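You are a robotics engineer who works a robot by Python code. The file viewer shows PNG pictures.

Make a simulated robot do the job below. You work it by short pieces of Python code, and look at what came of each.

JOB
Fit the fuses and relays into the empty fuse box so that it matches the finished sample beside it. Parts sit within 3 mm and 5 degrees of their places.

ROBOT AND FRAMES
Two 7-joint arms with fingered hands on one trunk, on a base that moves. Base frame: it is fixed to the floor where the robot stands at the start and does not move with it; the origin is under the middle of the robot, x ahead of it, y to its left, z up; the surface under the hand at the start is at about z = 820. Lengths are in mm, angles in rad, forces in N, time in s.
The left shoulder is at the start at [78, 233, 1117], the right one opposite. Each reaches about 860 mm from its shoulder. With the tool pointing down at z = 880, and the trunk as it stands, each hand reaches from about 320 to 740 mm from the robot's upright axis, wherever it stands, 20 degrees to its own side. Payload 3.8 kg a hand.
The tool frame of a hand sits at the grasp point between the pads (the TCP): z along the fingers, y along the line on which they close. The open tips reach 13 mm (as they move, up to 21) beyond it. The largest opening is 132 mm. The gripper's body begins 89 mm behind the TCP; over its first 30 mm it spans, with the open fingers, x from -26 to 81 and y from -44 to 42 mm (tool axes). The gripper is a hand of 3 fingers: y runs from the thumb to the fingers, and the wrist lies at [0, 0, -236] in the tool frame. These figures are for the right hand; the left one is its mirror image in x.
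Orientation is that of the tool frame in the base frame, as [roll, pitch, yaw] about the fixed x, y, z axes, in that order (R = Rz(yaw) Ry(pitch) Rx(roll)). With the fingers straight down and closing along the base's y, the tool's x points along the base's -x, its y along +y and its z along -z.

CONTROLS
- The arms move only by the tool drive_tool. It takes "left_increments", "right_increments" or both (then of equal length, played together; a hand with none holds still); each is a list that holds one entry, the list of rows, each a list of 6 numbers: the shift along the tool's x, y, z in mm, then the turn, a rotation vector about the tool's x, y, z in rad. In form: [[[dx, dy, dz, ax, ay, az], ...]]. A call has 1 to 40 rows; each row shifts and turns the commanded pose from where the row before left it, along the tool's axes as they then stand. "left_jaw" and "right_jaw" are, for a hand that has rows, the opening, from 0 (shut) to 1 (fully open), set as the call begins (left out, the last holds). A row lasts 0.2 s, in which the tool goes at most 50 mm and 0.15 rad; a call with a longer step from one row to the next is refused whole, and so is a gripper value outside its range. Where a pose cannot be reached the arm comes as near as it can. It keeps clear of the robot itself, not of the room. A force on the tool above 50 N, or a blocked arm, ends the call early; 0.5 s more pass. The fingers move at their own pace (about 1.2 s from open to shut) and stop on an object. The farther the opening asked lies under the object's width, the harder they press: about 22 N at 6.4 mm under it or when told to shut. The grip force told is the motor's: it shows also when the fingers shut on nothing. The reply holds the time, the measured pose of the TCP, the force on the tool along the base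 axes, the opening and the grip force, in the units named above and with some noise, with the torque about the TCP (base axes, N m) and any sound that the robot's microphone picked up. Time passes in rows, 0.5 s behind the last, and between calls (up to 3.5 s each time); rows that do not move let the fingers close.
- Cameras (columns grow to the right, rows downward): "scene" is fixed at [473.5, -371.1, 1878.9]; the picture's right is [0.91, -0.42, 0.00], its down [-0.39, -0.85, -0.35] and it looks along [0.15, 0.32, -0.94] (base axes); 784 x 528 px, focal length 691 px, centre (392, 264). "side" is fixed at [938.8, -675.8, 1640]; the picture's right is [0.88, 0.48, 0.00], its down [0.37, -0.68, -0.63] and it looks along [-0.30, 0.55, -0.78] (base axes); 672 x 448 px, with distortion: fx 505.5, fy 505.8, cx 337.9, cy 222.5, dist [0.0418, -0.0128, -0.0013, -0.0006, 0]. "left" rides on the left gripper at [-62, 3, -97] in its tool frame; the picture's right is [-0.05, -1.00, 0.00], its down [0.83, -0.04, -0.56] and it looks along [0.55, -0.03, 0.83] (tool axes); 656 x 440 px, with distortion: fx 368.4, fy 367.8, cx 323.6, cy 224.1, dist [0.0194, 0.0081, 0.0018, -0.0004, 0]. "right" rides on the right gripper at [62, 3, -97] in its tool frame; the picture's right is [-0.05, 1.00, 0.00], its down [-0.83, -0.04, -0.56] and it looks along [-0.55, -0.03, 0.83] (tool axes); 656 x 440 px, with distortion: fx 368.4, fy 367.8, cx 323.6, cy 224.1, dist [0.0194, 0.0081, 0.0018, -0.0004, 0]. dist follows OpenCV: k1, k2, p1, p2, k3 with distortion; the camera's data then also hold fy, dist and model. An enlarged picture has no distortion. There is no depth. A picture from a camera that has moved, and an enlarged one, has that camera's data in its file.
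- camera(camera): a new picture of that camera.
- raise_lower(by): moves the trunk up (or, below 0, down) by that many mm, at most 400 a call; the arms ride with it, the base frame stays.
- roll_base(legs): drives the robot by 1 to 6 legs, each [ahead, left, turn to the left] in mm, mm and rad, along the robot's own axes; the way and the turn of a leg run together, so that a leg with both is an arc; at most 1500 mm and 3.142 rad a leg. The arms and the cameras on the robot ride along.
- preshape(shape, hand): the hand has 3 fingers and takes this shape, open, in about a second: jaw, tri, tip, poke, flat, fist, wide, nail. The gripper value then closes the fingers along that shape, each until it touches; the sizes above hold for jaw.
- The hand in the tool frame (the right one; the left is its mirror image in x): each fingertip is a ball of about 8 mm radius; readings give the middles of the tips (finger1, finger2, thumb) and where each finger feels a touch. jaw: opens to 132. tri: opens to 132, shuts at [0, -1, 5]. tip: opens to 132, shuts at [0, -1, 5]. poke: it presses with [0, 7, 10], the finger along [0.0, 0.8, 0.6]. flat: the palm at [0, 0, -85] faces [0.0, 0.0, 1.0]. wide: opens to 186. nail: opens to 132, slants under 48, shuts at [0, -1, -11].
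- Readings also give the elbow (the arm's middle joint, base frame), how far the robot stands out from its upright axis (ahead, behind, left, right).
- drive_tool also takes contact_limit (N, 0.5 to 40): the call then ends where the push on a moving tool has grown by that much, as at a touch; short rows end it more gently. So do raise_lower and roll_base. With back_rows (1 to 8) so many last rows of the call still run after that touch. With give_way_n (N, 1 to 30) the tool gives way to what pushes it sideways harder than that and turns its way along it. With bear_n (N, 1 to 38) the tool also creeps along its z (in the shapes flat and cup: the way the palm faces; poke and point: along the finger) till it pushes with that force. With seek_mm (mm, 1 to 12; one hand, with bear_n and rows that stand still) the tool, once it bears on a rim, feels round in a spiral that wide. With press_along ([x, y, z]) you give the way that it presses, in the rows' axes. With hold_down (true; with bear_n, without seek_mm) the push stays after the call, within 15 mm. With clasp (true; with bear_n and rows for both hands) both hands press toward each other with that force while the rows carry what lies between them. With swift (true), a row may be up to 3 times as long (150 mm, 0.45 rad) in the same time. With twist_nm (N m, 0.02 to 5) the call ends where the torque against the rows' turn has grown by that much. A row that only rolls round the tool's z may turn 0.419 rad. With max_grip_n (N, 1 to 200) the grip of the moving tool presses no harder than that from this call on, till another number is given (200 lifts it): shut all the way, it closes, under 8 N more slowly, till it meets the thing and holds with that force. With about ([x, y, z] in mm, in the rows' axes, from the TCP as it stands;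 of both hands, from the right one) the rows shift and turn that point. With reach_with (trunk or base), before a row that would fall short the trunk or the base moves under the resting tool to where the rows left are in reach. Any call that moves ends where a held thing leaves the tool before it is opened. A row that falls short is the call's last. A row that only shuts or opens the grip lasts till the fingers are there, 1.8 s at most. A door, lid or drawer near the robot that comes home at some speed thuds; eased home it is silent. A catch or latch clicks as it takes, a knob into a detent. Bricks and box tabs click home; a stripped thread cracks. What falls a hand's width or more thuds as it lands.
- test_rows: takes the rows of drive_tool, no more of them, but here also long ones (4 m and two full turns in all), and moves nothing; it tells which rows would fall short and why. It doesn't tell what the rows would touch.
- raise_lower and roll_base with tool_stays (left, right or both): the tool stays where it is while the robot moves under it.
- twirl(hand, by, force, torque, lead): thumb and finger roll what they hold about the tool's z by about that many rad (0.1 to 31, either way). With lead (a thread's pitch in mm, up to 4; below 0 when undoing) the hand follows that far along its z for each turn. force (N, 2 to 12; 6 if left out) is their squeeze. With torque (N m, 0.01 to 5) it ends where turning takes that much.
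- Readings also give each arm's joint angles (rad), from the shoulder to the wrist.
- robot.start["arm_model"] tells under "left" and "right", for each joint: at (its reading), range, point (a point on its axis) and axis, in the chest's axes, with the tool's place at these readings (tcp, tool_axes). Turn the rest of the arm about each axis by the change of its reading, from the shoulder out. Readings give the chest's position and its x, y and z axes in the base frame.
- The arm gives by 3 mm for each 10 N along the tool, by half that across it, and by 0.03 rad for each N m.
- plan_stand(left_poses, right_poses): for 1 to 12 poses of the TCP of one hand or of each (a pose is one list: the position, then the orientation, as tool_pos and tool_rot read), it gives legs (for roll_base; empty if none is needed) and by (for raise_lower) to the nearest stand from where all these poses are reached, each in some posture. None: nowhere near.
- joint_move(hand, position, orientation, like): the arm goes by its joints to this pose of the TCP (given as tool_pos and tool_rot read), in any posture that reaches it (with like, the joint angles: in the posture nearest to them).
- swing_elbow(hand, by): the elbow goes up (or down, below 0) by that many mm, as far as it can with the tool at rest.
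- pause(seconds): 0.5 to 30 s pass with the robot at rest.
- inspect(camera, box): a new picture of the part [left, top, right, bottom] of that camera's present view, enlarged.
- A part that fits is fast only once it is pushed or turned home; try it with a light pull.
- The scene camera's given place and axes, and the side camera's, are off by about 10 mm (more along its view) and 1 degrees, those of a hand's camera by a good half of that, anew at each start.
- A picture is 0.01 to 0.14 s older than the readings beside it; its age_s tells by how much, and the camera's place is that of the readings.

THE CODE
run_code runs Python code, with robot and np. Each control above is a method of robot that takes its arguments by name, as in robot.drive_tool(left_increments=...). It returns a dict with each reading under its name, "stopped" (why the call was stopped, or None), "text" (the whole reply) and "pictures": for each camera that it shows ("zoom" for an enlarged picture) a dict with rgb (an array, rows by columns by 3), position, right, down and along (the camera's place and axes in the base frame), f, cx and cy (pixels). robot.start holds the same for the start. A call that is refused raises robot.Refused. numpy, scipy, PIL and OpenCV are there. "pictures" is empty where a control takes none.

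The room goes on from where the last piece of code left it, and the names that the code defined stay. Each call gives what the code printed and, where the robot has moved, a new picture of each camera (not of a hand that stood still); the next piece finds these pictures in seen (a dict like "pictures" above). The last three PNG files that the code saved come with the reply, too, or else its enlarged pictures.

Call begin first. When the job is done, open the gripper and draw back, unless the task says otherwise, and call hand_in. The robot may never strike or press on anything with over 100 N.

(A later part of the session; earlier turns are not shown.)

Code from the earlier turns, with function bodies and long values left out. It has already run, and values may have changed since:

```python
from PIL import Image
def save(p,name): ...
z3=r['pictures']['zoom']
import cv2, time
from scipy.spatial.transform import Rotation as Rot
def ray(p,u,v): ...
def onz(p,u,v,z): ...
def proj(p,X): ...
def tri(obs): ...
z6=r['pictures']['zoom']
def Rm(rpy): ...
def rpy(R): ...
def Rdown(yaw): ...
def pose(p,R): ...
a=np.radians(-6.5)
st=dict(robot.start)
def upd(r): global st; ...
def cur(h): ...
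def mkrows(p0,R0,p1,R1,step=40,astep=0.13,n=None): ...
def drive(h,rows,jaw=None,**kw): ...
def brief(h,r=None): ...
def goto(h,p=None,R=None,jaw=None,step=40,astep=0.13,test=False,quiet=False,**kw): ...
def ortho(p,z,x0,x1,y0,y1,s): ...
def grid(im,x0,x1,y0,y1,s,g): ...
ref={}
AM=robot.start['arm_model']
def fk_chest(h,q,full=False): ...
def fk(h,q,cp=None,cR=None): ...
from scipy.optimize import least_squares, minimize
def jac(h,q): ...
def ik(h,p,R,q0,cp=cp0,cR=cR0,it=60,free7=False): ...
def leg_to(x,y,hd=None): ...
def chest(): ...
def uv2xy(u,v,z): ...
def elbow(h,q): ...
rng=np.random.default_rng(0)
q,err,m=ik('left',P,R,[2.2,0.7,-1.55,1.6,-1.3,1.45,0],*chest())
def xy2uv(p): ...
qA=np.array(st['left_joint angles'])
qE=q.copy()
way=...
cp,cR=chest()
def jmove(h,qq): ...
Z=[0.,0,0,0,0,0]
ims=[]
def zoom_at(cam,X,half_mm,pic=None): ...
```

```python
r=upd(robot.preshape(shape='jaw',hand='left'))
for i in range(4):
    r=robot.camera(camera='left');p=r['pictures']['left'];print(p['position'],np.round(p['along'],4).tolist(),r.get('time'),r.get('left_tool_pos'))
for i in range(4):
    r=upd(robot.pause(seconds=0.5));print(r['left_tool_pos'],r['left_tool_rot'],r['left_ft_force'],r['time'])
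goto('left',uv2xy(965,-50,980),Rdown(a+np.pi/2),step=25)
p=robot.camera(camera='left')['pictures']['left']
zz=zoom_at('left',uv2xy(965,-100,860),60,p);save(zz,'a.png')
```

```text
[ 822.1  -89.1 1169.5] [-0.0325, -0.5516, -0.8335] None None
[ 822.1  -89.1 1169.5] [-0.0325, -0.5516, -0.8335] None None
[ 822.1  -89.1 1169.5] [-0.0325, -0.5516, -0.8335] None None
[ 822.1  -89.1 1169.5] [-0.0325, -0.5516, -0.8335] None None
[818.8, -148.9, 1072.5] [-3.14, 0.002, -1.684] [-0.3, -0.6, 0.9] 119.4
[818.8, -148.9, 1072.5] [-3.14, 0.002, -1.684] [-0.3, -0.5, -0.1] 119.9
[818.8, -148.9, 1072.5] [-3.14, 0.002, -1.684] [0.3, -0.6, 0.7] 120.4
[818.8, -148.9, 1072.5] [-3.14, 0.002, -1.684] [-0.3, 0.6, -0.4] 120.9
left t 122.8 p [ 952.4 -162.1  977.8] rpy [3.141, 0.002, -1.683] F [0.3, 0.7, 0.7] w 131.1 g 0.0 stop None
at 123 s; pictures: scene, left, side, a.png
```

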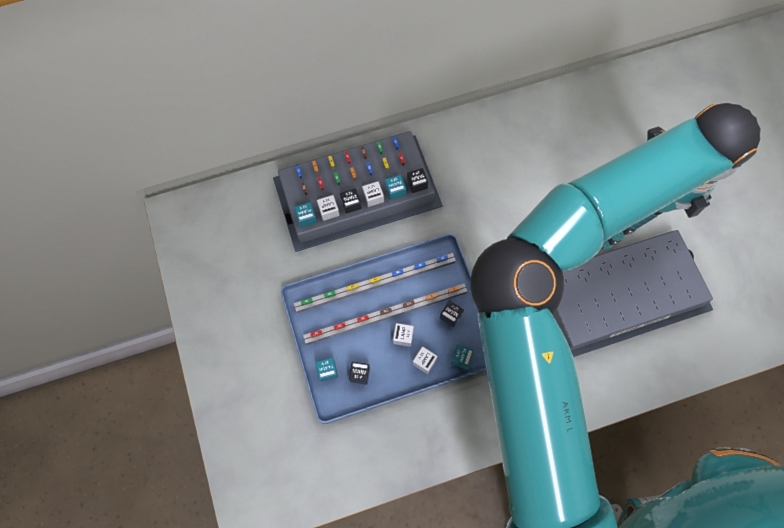

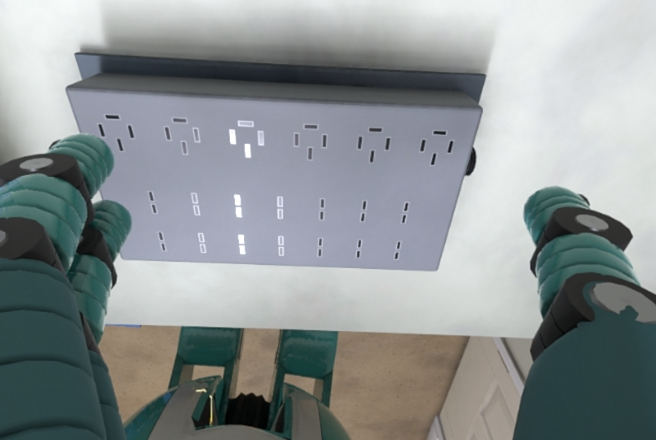

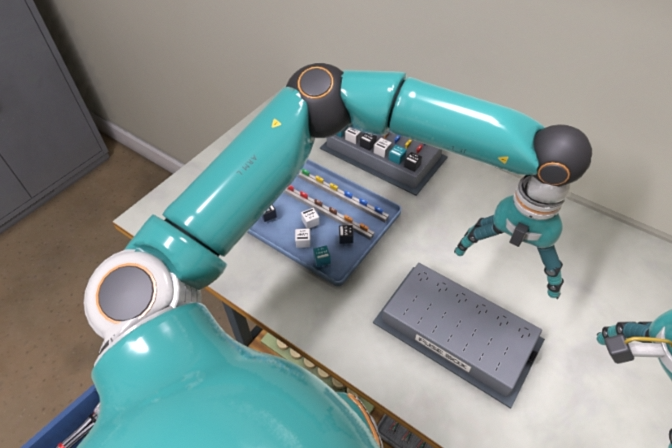

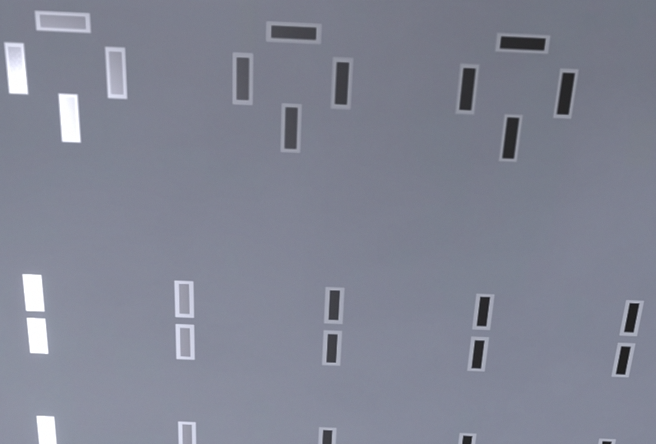

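```python
from scipy import ndimage as ndi
def rect(p,O,ex,ey,x0,x1,y0,y1,s,interp=cv2.INTER_LINEAR):
    # picture rectified onto plane O+x*ex+y*ey ; col=x, row=-y
    xs=x0+s*np.arange(int(round((x1-x0)/s))+1);ys=y1-s*np.arange(int(round((y1-y0)/s))+1)
    X,Y=np.meshgrid(xs,ys);P=np.array(O)+X.ravel()[:,None]*ex+Y.ravel()[:,None]*ey
    uv=projf(p,P)
    return cv2.remap(np.ascontiguousarray(p['rgb']).astype(np.uint8),uv[:,0].reshape(X.shape).astype(np.float32),uv[:,1].reshape(X.shape).astype(np.float32),interp)
def projf(p,X):
    X=np.atleast_2d(X)-p['position'];z=X@p['along'];x=X@p['right']/z;y=X@p['down']/z
    if p.get('dist') is not None:
        k1,k2,p1,p2,k3=p['dist'];r2=x*x+y*y;g=1+k1*r2+k2*r2*r2+k3*r2**3
        x,y=x*g+2*p1*x*y+p2*(r2+2*x*x),y*g+p1*(r2+2*y*y)+2*p2*x*y
    return np.stack([p['f']*x+p['cx'],p.get('fy',p['f'])*y+p['cy']],1)
# rough height from scene+side
print(tri([(z3,178,203),(z6,240,51)]),tri([(z3,639,271),(z6,439,318)]),tri([(z3,284,388),(z6,183,165)]),tri([(z3,568,76),(z6,520,205)]))
eu=uv2xy(1,0,0);ev=uv2xy(0,1,0);ez=np.array([0,0,1.])
O=uv2xy(966,-105,855)
im=rect(ref['sc_b'],O,eu,ev,-130,130,-75,75,0.25);Image.fromarray(im).save('a.png')
g=im.astype(float).mean(2);bg=ndi.median_filter(g,31);lab,n=ndi.label(g<bg-25)
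pts=[]
for i in range(1,n+1):
    yy,xx=np.nonzero(lab==i)
    if 60<len(xx)<400: pts.append((-130+xx.mean()*.25,75-yy.mean()*.25,np.ptp(xx)*.25,np.ptp(yy)*.25))
pts=np.array(pts);print(len(pts));print(pts[np.lexsort((pts[:,0],np.round(pts[:,1]/3)))])
```

```text
(array([ 841.67, -169.25,  900.19]), [np.float64(5.369756187662386), np.float64(5.369756187662408)]) (array([1003.61, -277.24,  897.86]), [np.float64(5.526885251597243), np.float64(5.526885251597337)]) (array([ 842.39, -258.04,  897.49]), [np.float64(5.150463050583639), np.float64(5.150463050583524)]) (array([1023.83, -189.58,  899.58]), [np.float64(5.768781153876372), np.float64(5.768781153876093)])
56
[[ 39.84 -61.     9.25   1.25]
 [119.64 -59.56   7.     4.25]
 [-80.66 -45.04   1.5    6.  ]
 [-52.45 -45.06   1.5    6.  ]
 [-24.2  -45.05   1.5    6.  ]
 [  4.22 -44.96   1.5    6.  ]
 [ 32.5  -45.02   1.5    6.  ]
 [ 60.97 -44.98   1.5    6.  ]
 [ 89.32 -45.08   1.5    6.  ]
 [-80.62 -35.42   1.25   6.  ]
 [-52.37 -35.45   1.5    6.  ]
 [-24.07 -35.42   1.5    6.  ]
 [  4.25 -35.47   1.5    6.  ]
 [ 32.59 -35.53   1.5    6.  ]
 [ 61.   -35.48   1.5    6.  ]
 [ 89.42 -35.41   1.5    6.  ]
 [-80.5  -12.87   1.5    6.  ]
 [-52.25 -12.78   1.5    6.  ]
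 [-23.89 -12.8    1.75   6.  ]
 [  4.48 -12.78   1.5    6.  ]
 [ 32.77 -12.77   1.5    6.  ]
 [ 61.25 -12.77   1.5    6.  ]
 [ 89.66 -12.69   1.5    6.  ]
 [-80.41  -3.28   1.5    6.  ]
 [-52.14  -3.3    1.5    6.  ]
 [-23.77  -3.24   1.5    6.  ]
 [  4.5   -3.27   1.5    6.  ]
 [ 32.9   -3.2    1.5    6.  ]
 [ 61.26  -3.25   1.5    6.  ]
 [ 89.75  -3.25   1.5    6.  ]
 [-91.26  31.66   1.75   7.25]
 [-52.91  31.74   1.75   7.25]
 [-14.49  31.78   1.75   7.25]
 [ 24.01  31.87   1.75   7.25]
 [ 62.58  32.     1.75   7.25]
 [101.15  31.81   1.75   7.25]
 [-99.74  40.14   1.5    7.  ]
 [-82.8   40.15   1.75   7.  ]
 [-61.35  40.2    1.75   7.  ]
 [-44.39  40.29   1.75   7.  ]
 [-22.88  40.23   1.75   7.  ]
 [ -5.94  40.35   1.75   7.  ]
 [ 15.62  40.28   1.75   7.  ]
 [ 32.57  40.34   1.75   7.25]
 [ 54.12  40.36   1.75   7.25]
 [ 71.13  40.39   1.75   7.25]
 [ 92.75  40.41   1.5    7.25]
 [109.75  40.45   1.5    7.25]
 [-91.24  48.54   7.     1.75]
 [-52.75  48.62   7.     1.75]
 [-14.37  48.66   7.25   1.75]
 [ 24.12  48.75   7.25   1.5 ]
 [ 62.66  48.79   7.     1.75]
 [101.24  48.86   7.     1.75]
 [121.73  62.38   4.5    4.  ]
 [118.21  74.3    7.     2.  ]]
at 123 s; pictures: a.png
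```

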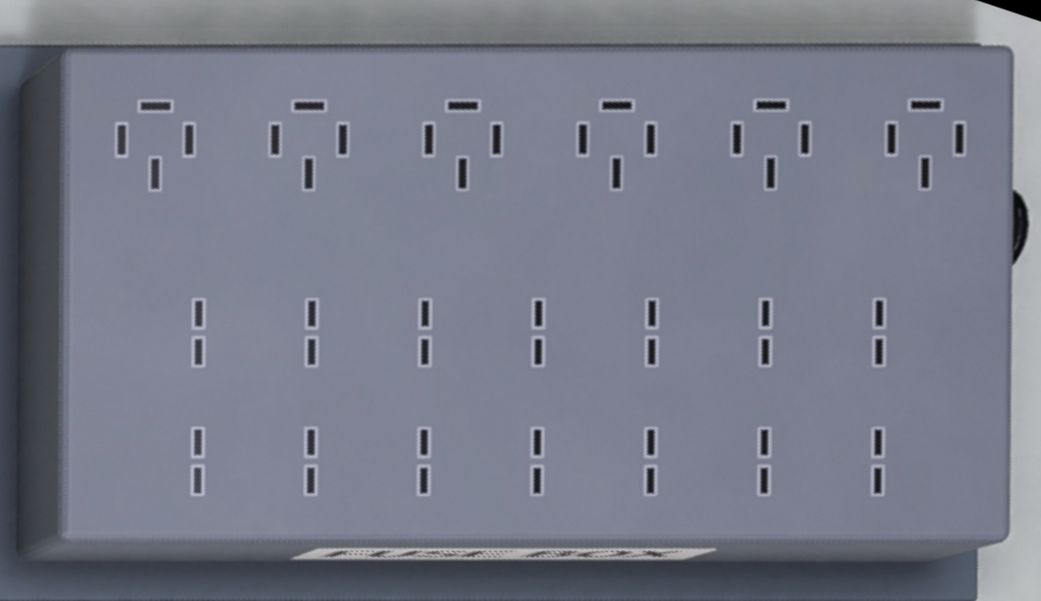

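```python
def Rax(ax,t): return Rot.from_rotvec(np.array(ax)/np.linalg.norm(ax)*t).as_matrix()
def Robs(tilt=0.5,yaw=0): return Rax(ez,yaw)@Rax(ev,tilt)@Rdown(a+np.pi)
print(Robs()[:,2],Robs()[:,0])
rgR=np.array(AM['right']['range'])
for P in (uv2xy(1190,-110,885),uv2xy(1130,-110,900)):
    sols=[]
    for k in range(80):
        q,err,m=ik('right',P,Robs(),rng.uniform(rgR[:,0],rgR[:,1]) if k else st['right_joint angles'],*chest(),it=80)
        if err<1 and not any(np.abs(q-s[0]).max()<0.5 for s in sols): sols.append((q,m.min()))
    for q,m in sols: print('  ',q,round(m,2),xy2uv(elbow('right',q)))
    print()
print(st['right_joint angles'],xy2uv(np.array(st['right_elbow'])))
# wall position from right camera start picture
pr=robot.camera(camera='right')['pictures']['right']
print('table end',xy2uv(onz(pr,73,333,820)),xy2uv(onz(pr,430,436,820)),'skirting',xy2uv(onz(pr,10,12,0)),xy2uv(onz(pr,160,100,0)))
```

```text
[-0.48  0.05 -0.88] [ 0.87 -0.1  -0.48]
   [ 1.41  1.48 -1.01  1.74 -1.07  1.28  0.38] 0.73 [1411.85 -387.64 1115.74]
   [ 2.31  0.03  2.21  1.74 -1.63 -1.75  1.79] 0.26 [1031.84 -201.93 1178.23]
   [-0.75  2.42  0.8   1.58 -0.48  0.98 -0.03] 0.14 [1353.99 -371.72 1227.89]
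   [ 1.08  1.29 -0.46  1.72  1.85 -1.54 -2.65] 0.35 [1405.06 -386.21 1039.28]
   [ 2.31  0.04  2.22  1.74  1.5   1.74 -1.35] 0.27 [1032.67 -202.14 1180.35]

   [-0.98  2.4   1.24  1.67  2.38 -1.01 -2.84] 0.16 [1362.31 -367.78 1201.45]
   [ 2.4  -0.12  2.24  1.84 -1.6  -1.75  1.86] 0.25 [ 978.74 -222.91 1189.65]
   [ 1.22  1.27 -0.6   1.83  1.85 -1.46 -2.48] 0.52 [1395.27 -361.53 1051.79]
   [ 1.5   1.42 -1.03  1.84 -1.13  1.25  0.58] 0.67 [1400.88 -363.97 1115.6 ]
   [ 2.41 -0.11  2.25  1.84  1.54  1.75 -1.28] 0.26 [ 979.37 -223.02 1191.25]
   [-0.75  2.46  0.92  1.68 -0.57  0.93  0.18] 0.11 [1344.5  -362.25 1232.08]

[-0.44, 2.3, 1.309, 1.929, 2.166, -1.628, 0.185] [1360.83 -420.35 1271.3 ]
table end [1644.7  -298.79  820.  ] [1577.88  300.51  820.  ] skirting [1651.37 -896.89    0.  ] [1654.01 -487.41    0.  ]
at 123 s; pictures: none, as the robot has not moved
```

```python
P=uv2xy(1230,-110,1000)
q,err,m=ik('right',P,Robs(),[1.41,1.48,-1.01,1.74,-1.07,1.28,0.38],*chest());print(q,err,m.min(),xy2uv(elbow('right',q)))
qA=np.array(st['right_joint angles']);cp,cR=chest()
for s in np.linspace(0,1,7):
    qq=qA*(1-s)+q*s;p,R,pts,_=fk_chest('right',qq,True)
    print(round(s,2),'tcp uvz',xy2uv(cp+cR@p).round(),'wrist',xy2uv(cp+cR@pts[5]).round(),'elbow',xy2uv(cp+cR@pts[3]).round())
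p0,R0=cur('right')
R1=Rdown(1.9);rows=mkrows(p0,R0,uv2xy(1220,-130,1030),R1)+mkrows(uv2xy(1220,-130,1030),R1,P,Robs())
print(robot.test_rows(right_increments=[rows])['text'])
```

```text
[ 1.86  1.61 -1.3   1.61 -0.86  1.47  0.3 ] 4.428616902629227e-13 0.5381538939722883 [1407.16 -401.27 1184.99]
0.0 tcp uvz [1160. -202. 1067.] wrist [1160. -201. 1303.] elbow [1360. -422. 1271.]
0.17 tcp uvz [1257.  -50. 1147.] wrist [1235. -211. 1318.] elbow [1378. -470. 1271.]
0.33 tcp uvz [1334.    9. 1270.] wrist [1312. -223. 1313.] elbow [1399. -501. 1248.]
0.5 tcp uvz [1327.    8. 1326.] wrist [1369. -220. 1284.] elbow [1416. -507. 1213.]
0.67 tcp uvz [1251.   -8. 1271.] wrist [1392. -195. 1245.] elbow [1426. -486. 1183.]
0.83 tcp uvz [1187.  -47. 1130.] wrist [1380. -153. 1215.] elbow [1423. -446. 1171.]
1.0 tcp uvz [1230. -110. 1000.] wrist [1343. -110. 1207.] elbow [1407. -401. 1185.]
every row is in reach
right fingertips at the last pose, as now bent (base frame): [[1208.0, -323.0, 988.0], [1188.0, -320.0, 1000.0], [1215.0, -173.0, 995.0]]
at 123 s; pictures: scene, side
```

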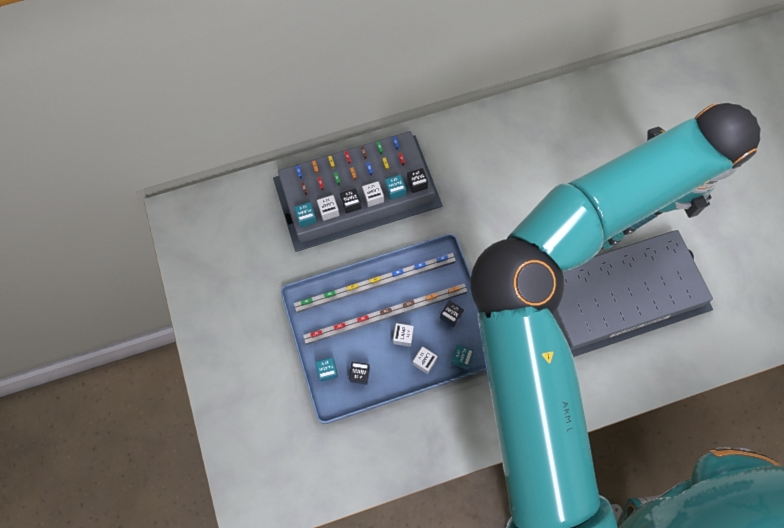

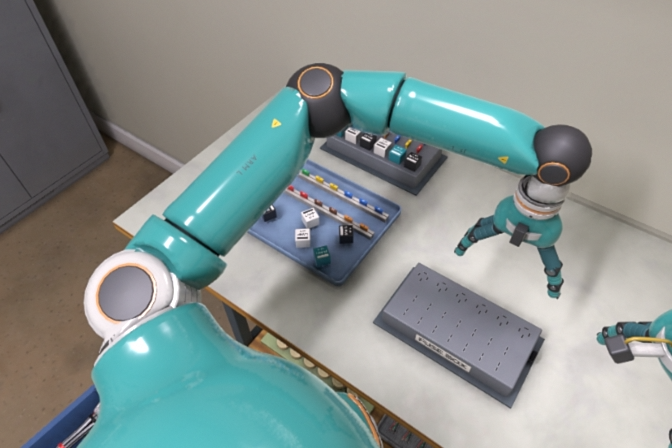

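```python
goto('left',uv2xy(900,-50,980),step=25)
for s in (1/3,2/3,1):
    qq=qA*(1-s)+q*s
    r=jmove('right',qq)
    if r['stopped'] or np.abs(np.array(st['right_joint angles'])-qq).max()>0.7: break
print(st['stands out'],xy2uv(np.array(st['right_elbow'])))
```

```text
left t 123.9 p [ 889.5 -153.1  982.3] rpy [-3.14, 0.003, -1.685] F [1.1, -0.2, -0.4] w 131.1 g 0.0 stop None
[ 0.3   2.07  0.45  1.83  1.13 -0.59  0.24] want [ 0.33  2.07  0.44  1.82  1.16 -0.6   0.22] [1335.   13. 1261.] None
[ 0.3   2.27 -0.03  1.66  1.09  0.71 -0.4 ] want [ 1.09  1.84 -0.43  1.72  0.15  0.44  0.26] [1252.   -6. 1269.] None
[666.0, 280.0, 371.0, 560.0] [1373.09 -488.2  1286.2 ]
at 128 s; pictures: scene, right, left, side
```

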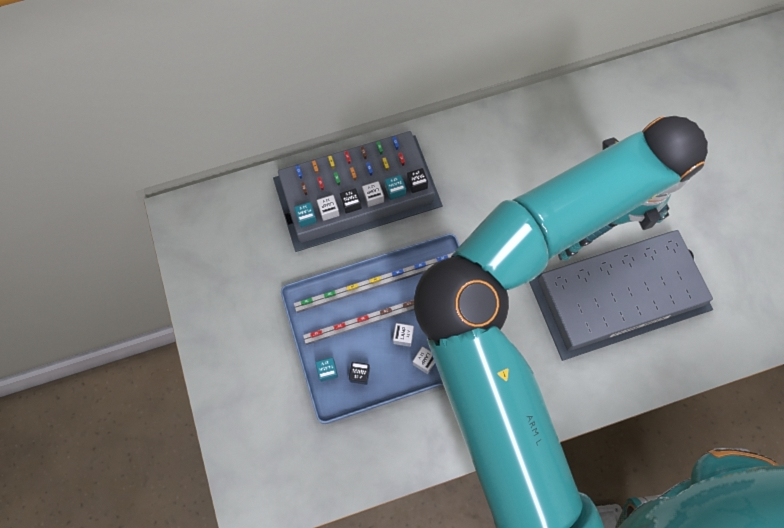

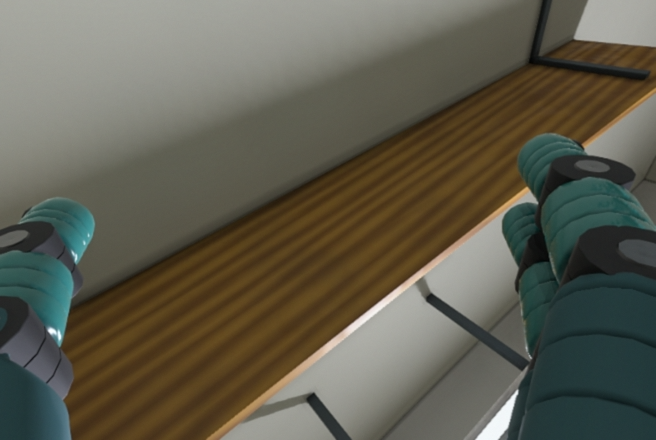

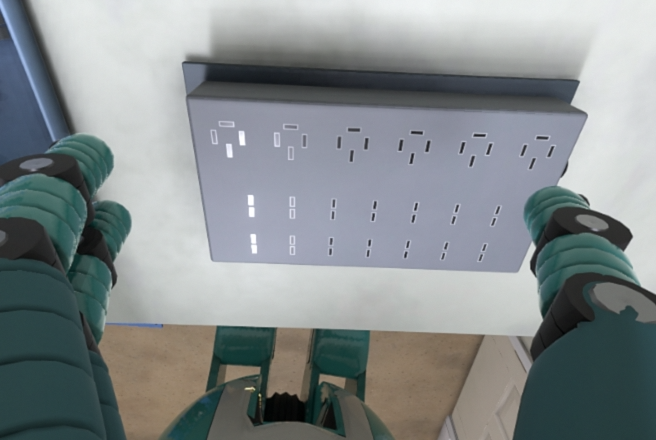

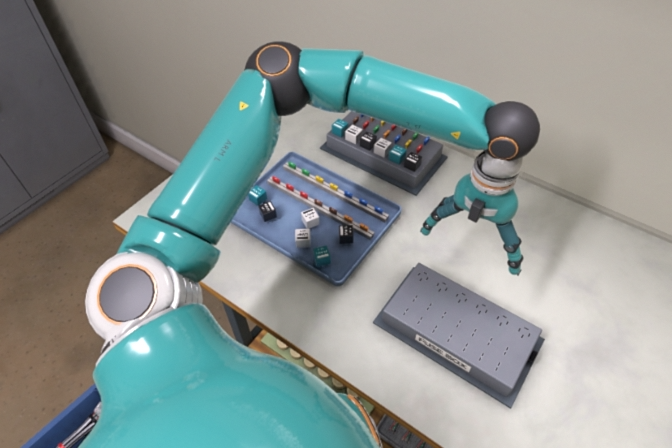

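```python
qA=np.array(st['right_joint angles']);cp,cR=chest()
for s in np.linspace(0,1,5):
    qq=qA*(1-s)+q*s;p,R,pts,_=fk_chest('right',qq,True)
    print(round(s,2),'tcp uvz',xy2uv(cp+cR@p).round(),'wrist',xy2uv(cp+cR@pts[5]).round(),'elbow',xy2uv(cp+cR@pts[3]).round())
r=jmove('right',q)
print(st['stands out'],xy2uv(np.array(st['right_elbow'])))
```

```text
0.0 tcp uvz [1252.   -6. 1268.] wrist [1394. -194. 1243.] elbow [1373. -489. 1285.]
0.25 tcp uvz [1263.  -65. 1236.] wrist [1441. -220. 1229.] elbow [1403. -516. 1243.]
0.5 tcp uvz [1243.  -99. 1153.] wrist [1449. -205. 1199.] elbow [1423. -503. 1197.]
0.75 tcp uvz [1219. -115. 1058.] wrist [1414. -159. 1185.] elbow [1426. -457. 1172.]
1.0 tcp uvz [1231. -109.  995.] wrist [1345. -108. 1202.] elbow [1409. -400. 1181.]
[ 1.72  1.58 -1.16  1.6  -0.9   1.49  0.31] want [ 1.86  1.61 -1.3   1.61 -0.86  1.47  0.3 ] [1233. -109.  995.] None
[592.0, 280.0, 371.0, 584.0] [1408.99 -399.57 1177.9 ]
at 132 s; pictures: scene, right, side
```

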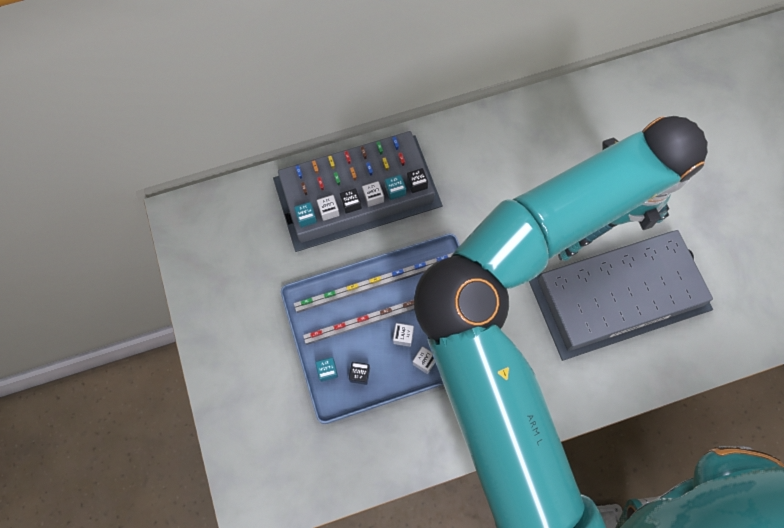

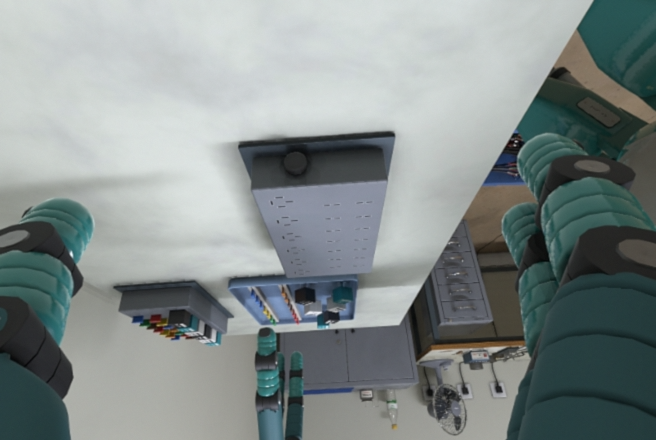

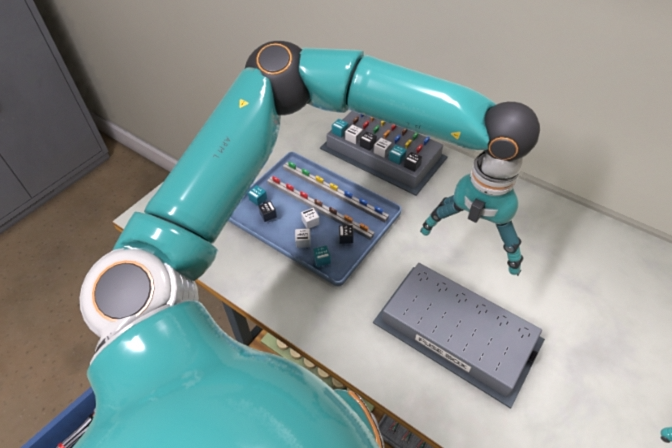

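```python
def tiles(cam):
    out=[]
    for box in ([100,20,340,181],[310,20,550,181],[100,160,340,321],[310,160,550,321]):
        out.append(robot.inspect(camera=cam,box=box)['pictures']['zoom'])
    return out
YP=a+np.pi/2   # placing yaw for fuses
views=[]
def addview():
    upd(robot.pause(seconds=0.5))
    views.append(dict(full=robot.camera(camera='left')['pictures']['left'],tiles=tiles('left'),pose=cur('left'),q=st['left_joint angles']))
for P,R in [((900,-50,980),Rdown(YP)),((900,-120,905),Rdown(YP)),((965,-90,920),Rdown(YP)),((1040,-110,905),Rdown(YP)),((1020,-50,960),Rdown(YP-0.7)),
            ((950,-110,940),Rax(eu,0.35)@Rdown(YP)),((900,-100,960),Rdown(YP+np.pi/2)),((960,-100,910),Rdown(YP+np.pi/2)),((930,-140,940),Rdown(YP+2.4)),((900,-70,940),Rdown(YP+0.7))]:
    t=robot.test_rows(left_increments=[mkrows(*cur('left'),uv2xy(*P),R,25)])['text']
    if 'short' in t: print(P,t);continue
    goto('left',uv2xy(*P),R,step=25);addview();print('   err',cur('left')[0]-uv2xy(*P),Rot.from_matrix(cur('left')[1]@R.T).as_rotvec()*1000,np.array(st['left_joint angles']))
save(views[1]['tiles'][0],'a.png')
```

```text
left t 132.3 p [ 887.2 -151.8  979.6] rpy [3.141, 0.003, -1.685] F [0.1, -1.0, 0.8] w 131.1 g 0.1 stop None
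   err [-1.25 -0.24 -0.3 ] [3.05 0.25 0.24] [ 2.25  0.81 -1.56  1.57 -1.21  1.47 -0.24]
left t 134.3 p [ 881.  -217.2  904.7] rpy [3.141, 0.003, -1.685] F [-0.4, -0.6, 0.2] w 131.1 g 0.0 stop None
   err [ 0.47  4.31 -0.1 ] [ 3.05  0.25 -0.76] [ 2.19  0.83 -1.59  1.87 -1.33  1.33  0.03]
left t 135.9 p [ 947.6 -200.8  923.5] rpy [3.141, -0.008, -1.683] F [-0.2, -1.6, 0.2] w 131.1 g 0.1 stop None
   err [-1.01 -2.34  3.3 ] [-7.88  1.49  1.24] [ 2.26  0.64 -1.58  1.58 -1.24  1.38 -0.06]
left t 137.7 p [1020.  -225.8  903.5] rpy [3.14, -0.001, -1.682] F [-1.0, 0.0, 0.3] w 131.1 g 0.0 stop None
   err [-1.06  1.52 -1.2 ] [ 0.93 -0.7   2.24] [ 2.25  0.4  -1.57  1.38 -1.26  1.38 -0.03]
left t 139.8 p [1008.1 -167.   957.7] rpy [-3.14, 0.005, -2.386] F [-0.3, -0.2, 0.8] w 131.1 g 0.1 stop None
   err [ 0.32 -1.55 -2.8 ] [ 2.29 -4.72  3.24] [ 2.25  0.44 -1.47  1.18 -1.27  1.54 -0.92]
left t 141.9 p [ 932.1 -216.2  942.1] rpy [3.139, 0.35, -1.69] F [0.7, -0.7, -0.6] w 131.1 g 0.1 stop None
   err [0.76 0.64 2.1 ] [-2.58  3.7  -6.53] [ 2.37  0.68 -1.62  1.94 -1.56  1.35  0.32]
left t 145.4 p [ 884.9 -199.1  959.9] rpy [-3.14, -0.005, -0.112] F [-0.1, 0.1, 0.3] w 131.1 g 0.0 stop None
   err [ 1.61  2.04 -0.1 ] [ 0.25 -3.05 -1.55] [ 2.33  0.85 -1.63  1.78 -1.18  1.36  1.48]
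left t 147.2 p [ 940.4 -209.8  907.9] rpy [3.141, 0.0, -0.11] F [-0.9, -0.3, -0.1] w 131.1 g 0.2 stop None
   err [-2.11 -1.77 -2.1 ] [-0.59  0.07  3.45] [ 2.27  0.65 -1.66  1.65 -1.24  1.29  1.54]
left t 149.4 p [ 909.5 -243.9  942.1] rpy [-3.139, -0.004, 0.716] F [-0.2, 0.3, 0.1] w 131.1 g 0.0 stop None
   err [1.33 0.68 1.9 ] [ 3.27  0.19 -0.75] [ 2.39  0.74 -1.72  1.84 -1.16  1.23  2.43]
left t 153.1 p [ 885.2 -172.9  941.3] rpy [3.137, -0.002, -0.985] F [1.0, 0.9, -0.1] w 131.1 g 0.2 stop None
   err [-1.09 -1.47  1.2 ] [-3.66  1.88  3.24] [ 2.21  0.83 -1.53  1.69 -1.27  1.44  0.56]
at 154 s; pictures: scene, left, side, a.png
```

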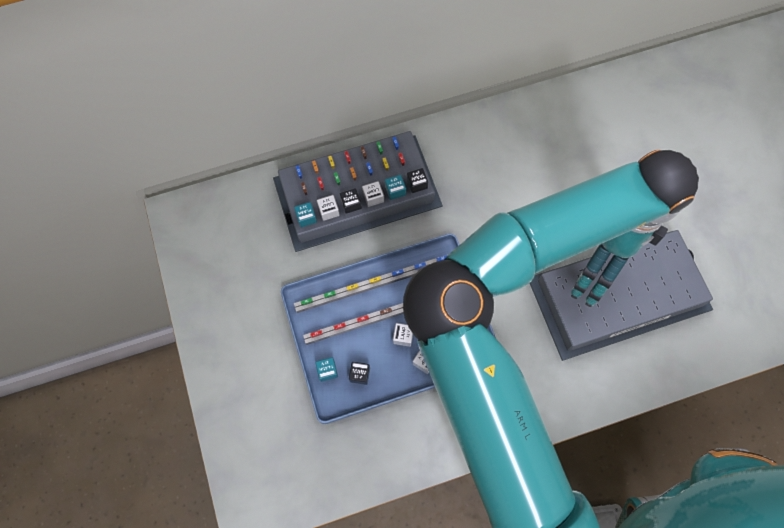

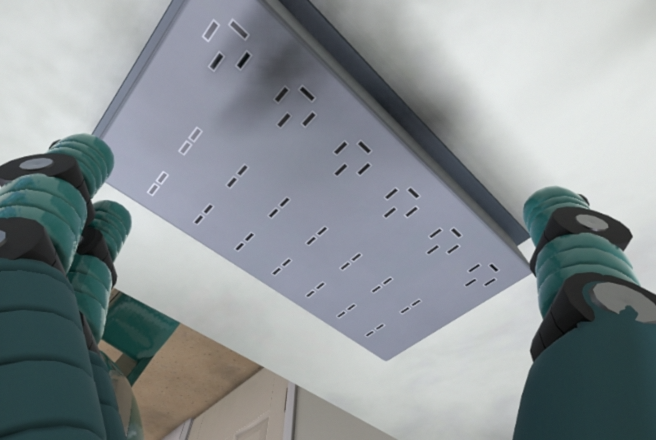

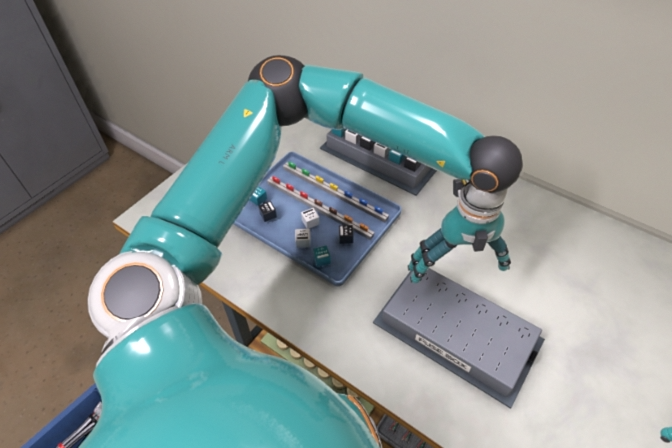

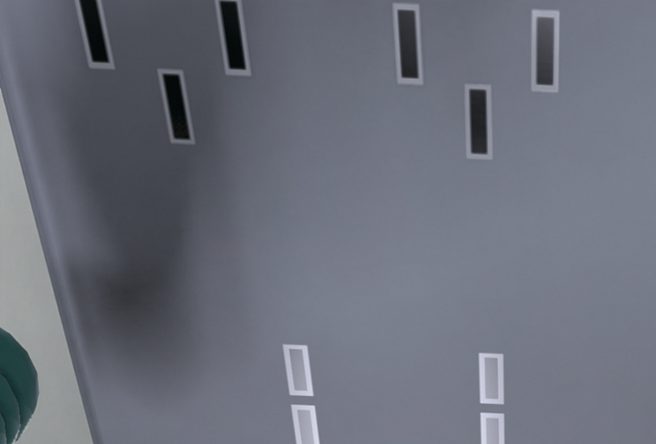

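```python
def rect(p,O,ex,ey,x0,x1,y0,y1,s,interp=cv2.INTER_LINEAR,mask=False):
    xs=x0+s*np.arange(int(round((x1-x0)/s))+1);ys=y1-s*np.arange(int(round((y1-y0)/s))+1)
    X,Y=np.meshgrid(xs,ys);P=np.array(O)+X.ravel()[:,None]*ex+Y.ravel()[:,None]*ey
    uv=projf(p,P)-0.5
    im=cv2.remap(np.ascontiguousarray(p['rgb']).astype(np.uint8),uv[:,0].reshape(X.shape).astype(np.float32),uv[:,1].reshape(X.shape).astype(np.float32),interp)
    if mask:
        H,W=p['rgb'].shape[:2]
        return im,((uv[:,0]>1)&(uv[:,0]<W-2)&(uv[:,1]>1)&(uv[:,1]<H-2)).reshape(X.shape)
    return im
def layout(L):
    fp,rp,yo,yr,df,dr=L
    s=[]
    for y in (0,yo):
        for i in range(7):
            for d in (-df,df): s.append(((i-3)*fp,y+d,0))
    for i in range(6):
        x=(i-2.5)*rp; s+= [(x,yr+dr,1),(x-dr,yr,0),(x+dr,yr,0),(x,yr-dr,0)]
    return np.array(s)
L0=[28,38,-32,47.7,4.7,8.35]
def boxframe(b):
    R=Rot.from_euler('xyz',[b[4],b[5],b[3]]).as_matrix(); return np.array(b[:3]),R
def corr(p,c):   # camera correction in camera axes: shift c[:3], rotvec c[3:]
    R=np.stack([p['right'],p['down'],p['along']],1);q=dict(p)
    q['position']=np.array(p['position'])+R@np.array(c[:3]);R2=R@Rot.from_rotvec(c[3:6]).as_matrix()
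    q['right'],q['down'],q['along']=R2.T;return q
def edge(im,sig=1.0):
    g=im.astype(float).mean(2);return np.hypot(ndi.gaussian_filter(g,sig,order=(0,1)),ndi.gaussian_filter(g,sig,order=(1,0)))
def coarse(p,b,L,rng_=12):
    O,R=boxframe(b);s=0.5
    im=rect(p,O,R[:,0],R[:,1],-115-rng_,115+rng_,-45-rng_,62+rng_,s);E=np.minimum(edge(im,1.2),6).astype(np.float32)
    T=np.zeros((int(107/s)+1,int(230/s)+1),np.float32)
    for x,y,o in layout(L):
        w,h=(4.3,1.6) if o else (1.6,4.0)
        cv2.rectangle(T,(int((x-w+115)/s),int((62-y-h)/s)),(int((x+w+115)/s),int((62-y+h)/s)),1,-1)
    T=ndi.gaussian_filter(T,1.5)-ndi.gaussian_filter(T,6)
    M=cv2.matchTemplate(E,T,cv2.TM_CCORR);j,i=np.unravel_index(M.argmax(),M.shape)
    return np.array([i*s-rng_,rng_-j*s])
def detect(p,b,L,off=(0,0),srch=1.5,smin=0.75):
    O,R=boxframe(b);s=0.1;out=[];H,W=p['rgb'].shape[:2]
    for k,(x,y,o) in enumerate(layout(L)):
        c=O+R[:,0]*(x+off[0])+R[:,1]*(y+off[1]);u,v=projf(p,c)[0]
        if not(0<u<W and 0<v<H): continue
        w,h=(4.7,2.1) if o else (2.1,4.7 if k>=28 else 4.1)
        im,m=rect(p,c,R[:,0],R[:,1],-w-srch,w+srch,-h-srch,h+srch,s,mask=True)
        if not m.all(): continue
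        g=im.astype(float).mean(2)
        if (im[...,1].astype(float)-im[...,0]>22).mean()>0.02: continue
        E=edge(im,1.5);E=np.minimum(E,np.percentile(E,85)).astype(np.float32)
        n=int(round(srch/s));cx=cy=0;ok=True
        for it in range(3):
            ix,iy=int(round(cx)),int(round(cy))
            if abs(ix)>n or abs(iy)>n: ok=False;break
            T=E[n+iy:E.shape[0]-n+iy,n+ix:E.shape[1]-n+ix][::-1,::-1].copy()
            M=cv2.matchTemplate(E,T,cv2.TM_CCOEFF_NORMED);j,i=np.unravel_index(M.argmax(),M.shape)
            if not(0<i<2*n and 0<j<2*n): ok=False;break
            di=0.5*(M[j,i-1]-M[j,i+1])/(M[j,i-1]-2*M[j,i]+M[j,i+1]);dj=0.5*(M[j-1,i]-M[j+1,i])/(M[j-1,i]-2*M[j,i]+M[j+1,i])
            cx=(i+di-n+ix)/2;cy=(j+dj-n+iy)/2
        if ok and M.max()>smin:
            out.append((k,projf(p,c+R[:,0]*cx*s-R[:,1]*cy*s)[0],M.max()))
    return out
b0=list(uv2xy(966,-112,866))+[a,0,0];c0=np.zeros(6)
for v in views: print(coarse(v['full'],b0,L0))
```

```text
[10. -8.]
[ 1.  -7.5]
[11.5 -8. ]
[10.5 -8.5]
[ 3.5 -6.5]
[11. -8.]
[-1. -9.]
[ 8.5 -8. ]
[  8.5 -11.5]
[ 0. -8.]
at 154 s; pictures: none, as the robot has not moved
```

```python
def overlay(p,b,L,s=0.5):
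    O,R=boxframe(b);im=rect(p,O,R[:,0],R[:,1],-130,130,-60,75,s).copy()
    for x,y,o in layout(L): cv2.circle(im,(int(round((x+130)/s)),int(round((75-y)/s))),2,(255,0,0),-1)
    return im
Image.fromarray(np.vstack([np.hstack([overlay(views[i]['full'],b0,L0),overlay(views[i+1]['full'],b0,L0)]) for i in (0,2,6,8)])).save('a.png')
```

```text
at 154 s; pictures: a.png
```

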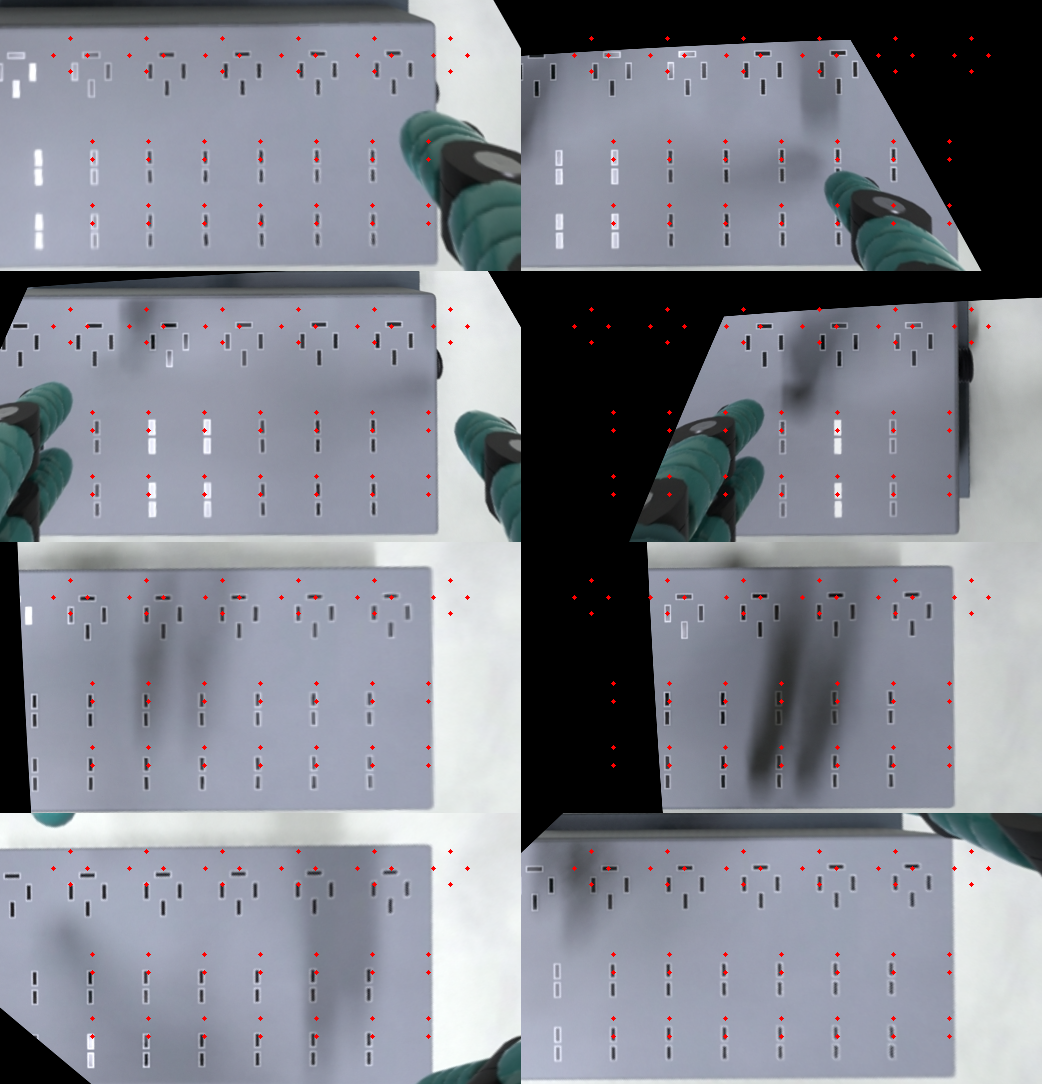

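```python
b0=list(uv2xy(938,-120,866))+[a,0,0]
obs=[]
for vi,v in enumerate(views):
    off=coarse(v['full'],b0,L0,6);n=0
    for t in v['tiles']:
        for k,uv_,sc in detect(t,b0,L0,off,srch=1.8): obs.append((vi,t,k,uv_));n+=1
    print(vi,off,n)
def resid(x,obs,per=False):
    b=x[:6];c=x[6:12];L=x[12:18];O,R=boxframe(b);lay=layout(L);P=O+lay[:,:1]*R[:,0]+lay[:,1:2]*R[:,1];res=[];cache={}
    for vi,t,k,uv_ in obs:
        if id(t) not in cache: cache[id(t)]=corr(t,c)
        p=cache[id(t)];d=(P[k]-p['position'])@p['along']
        res.append((projf(p,P[k])[0]-uv_)*d/p['f'])
    return np.array(res) if per else np.ravel(res)
x0=np.concatenate([b0,c0,L0])
sol=least_squares(resid,x0,args=(obs,),loss='soft_l1',f_scale=0.2,x_scale=[1,1,1,.01,.01,.01]*2+[.1]*6)
x=sol.x;print(xy2uv(x[:3]),np.degrees(x[3:6]),x[6:9],np.degrees(x[9:12]),x[12:])
rr=resid(x,obs,True);vi=np.array([o[0] for o in obs])
for i in range(len(views)): print(i,rr[vi==i].mean(0),rr[vi==i].std(0))
```

```text
0 [0.5 0. ] 51
1 [0.5 0. ] 27
2 [1.5 0. ] 27
3 [0. 0.] 15
4 [3. 1.] 25
5 [ 1. -1.] 38
6 [-1. -1.] 35
7 [-1.5  0. ] 32
8 [-1.5 -3.5] 41
9 [-0.5 -0.5] 31
[ 938.42 -121.56  863.26] [-5.61  0.12 -0.29] [-0.8   0.01  1.9 ] [-0.02  0.15 -0.41] [ 28.04  37.94 -32.2   48.11   4.74   8.35]
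0 [-0.06 -0.12] [0.12 0.09]
1 [0.33 0.28] [0.2  0.16]
2 [-0.46 -0.13] [0.23 0.18]
3 [ 1.   -0.99] [0.25 0.41]
4 [0.23 0.95] [0.14 0.13]
5 [ 0.26 -0.02] [0.44 0.2 ]
6 [-0.41 -0.13] [0.12 0.05]
7 [-0.73 -0.02] [0.09 0.1 ]
8 [0.2  0.98] [0.15 0.07]
9 [ 0.08 -0.12] [0.13 0.1 ]
at 154 s; pictures: none, as the robot has not moved
```

```python
BX=np.array(list(x[:4])+[0,0]);CL=x[6:12].copy();LY=[28,38,-32,48,4.7,8.35]
YK=a+np.pi
cmd={}   # my copy of the commanded pose
tv=[]
def addtv():
    upd(robot.pause(seconds=0.5))
    tv.append(dict(full=robot.camera(camera='left')['pictures']['left'],tiles=tiles('left'),pose=cur('left')))
goto('left',uv2xy(800,-40,970),Rdown(YK),step=25)
for P,R in [((600,10,930),Rdown(YK)),((470,10,930),Rdown(YK)),((520,70,940),Rdown(YP)),((640,70,940),Rdown(YP))]:
    t=robot.test_rows(left_increments=[mkrows(*cur('left'),uv2xy(*P),R,25)])['text']
    if 'short' in t: print(P,t);continue
    goto('left',uv2xy(*P),R,step=25);addtv();print(np.array(st['left_joint angles']))
for i in range(3): save(tv[i]['full'],'abc'[i]+'.png')
```

```text
left t 155.4 p [ 789.7 -129.4  967.5] rpy [3.141, -0.004, -0.113] F [-0.3, -1.6, -0.4] w 131.1 g 0.1 stop None
left t 157.7 p [598.  -55.8 934.6] rpy [3.141, 0.004, -0.118] F [0.0, 0.6, 0.3] w 131.1 g 0.1 stop None
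[ 2.15  1.47 -1.7   1.66 -1.28  1.45  0.72]
left t 159.7 p [468.6 -45.7 930.6] rpy [-3.14, 0.002, -0.11] F [0.2, -0.2, 0.5] w 131.1 g 0.1 stop None
[ 2.03  1.66 -1.67  1.53 -1.29  1.45  0.4 ]
left t 163.2 p [524.1  10.9 941.2] rpy [-3.137, -0.004, -1.687] F [-0.6, -1.0, -0.1] w 131.1 g 0.1 stop None
[ 2.03  1.42 -1.6   1.26 -1.29  1.52 -1.19]
left t 165.3 p [644.4  -2.4 939.6] rpy [-3.141, 0.003, -1.685] F [0.6, 0.5, 1.1] w 131.1 g 0.1 stop None
[ 2.13  1.25 -1.64  1.37 -1.26  1.49 -0.9 ]
at 166 s; pictures: scene, left, side, a.png, b.png, c.png
```

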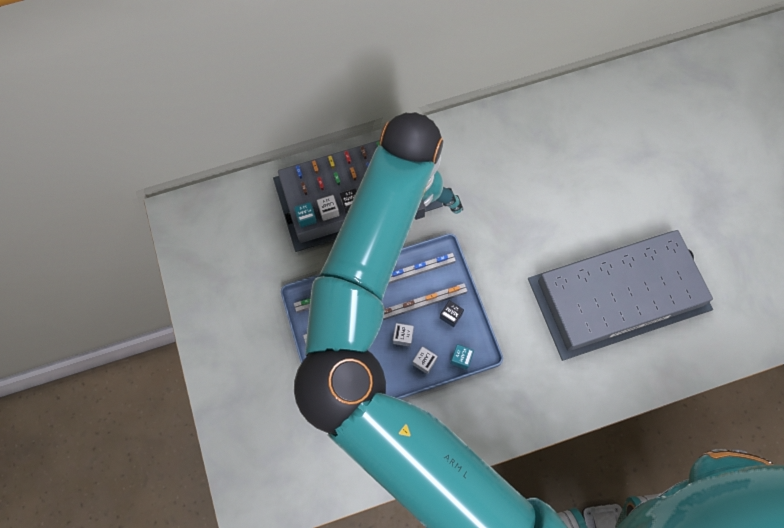

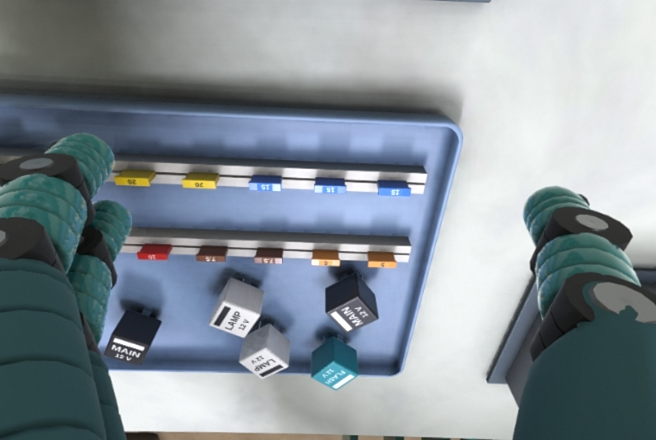

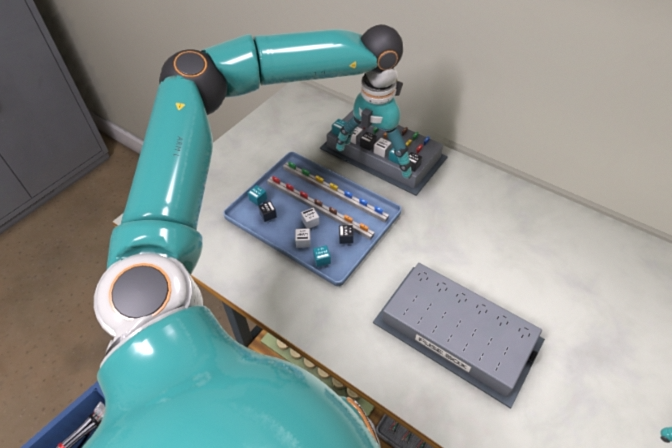

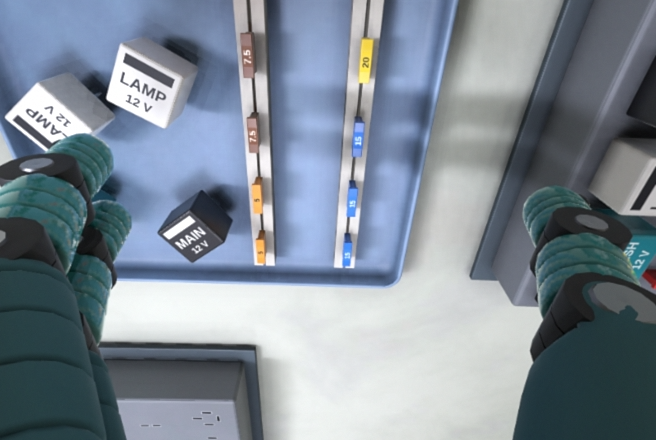

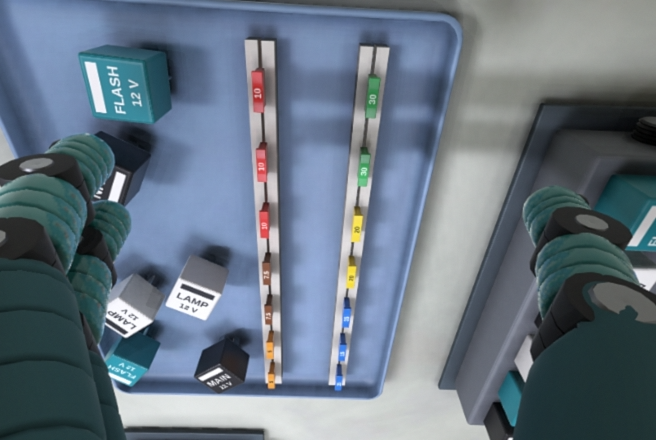

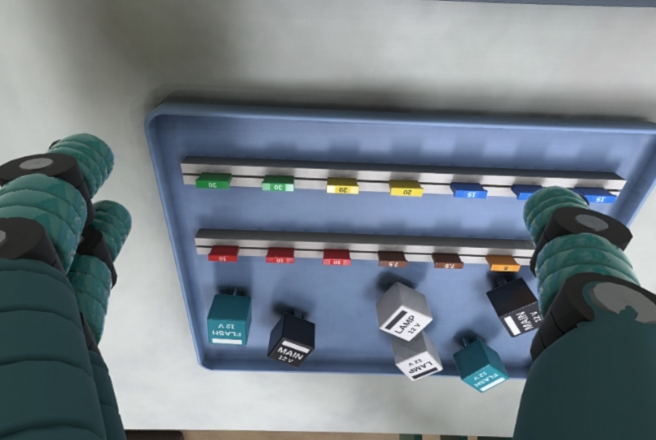

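```python
T=[corr(v['full'],CL) for v in tv]
for nm,o in dict(b1=[(T[0],358.5,139),(T[3],265,187),(T[1],346.5,320)],b2=[(T[0],352.5,203),(T[3],329,189.5)],b3=[(T[0],347,255),(T[3],394,192)],
   y2=[(T[0],366.5,62),(T[3],199,184),(T[1],351,275),(T[2],406,192)],g1=[(T[1],372.5,98),(T[2],212,184)],r1=[(T[1],257.5,94),(T[2],222,258)],o2=[(T[0],259.5,254),(T[3],383,264)],
   main=[(T[0],191,241),(T[3],349,315)],lamp=[(T[0],143,89),(T[3],233,321)],flash=[(T[1],115,91),(T[2],228,332)]).items():
    X,e=tri(o);print(nm,xy2uv(X),np.round(e,2))
z=robot.inspect(camera='left',box=[240,150,420,271])['pictures']['zoom'];save(z,'a.png')
z=robot.inspect(camera='left',box=[200,250,400,385])['pictures']['zoom'];save(z,'b.png')
save(tv[0]['tiles'][1],'c.png')
```

```text
b1 [607.99  30.59 847.21] [1.69 0.56 1.37]
b2 [645.63  30.29 845.72] [0.5 0.5]
b3 [683.74  30.63 845.61] [0.74 0.74]
y2 [570.25  29.88 844.76] [0.65 0.53 1.21 0.33]
g1 [456.87  29.17 845.29] [0.16 0.16]
r1 [458.01 -25.3  846.58] [0.17 0.17]
o2 [685.84 -24.71 845.06] [1.25 1.25]
main [666.08 -60.03 859.6 ] [2.1 2.1]
lamp [585.   -71.62 856.93] [0.52 0.52]
flash [458.73 -86.58 856.24] [0.01 0.01]
at 166 s; pictures: a.png, b.png, c.png
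```

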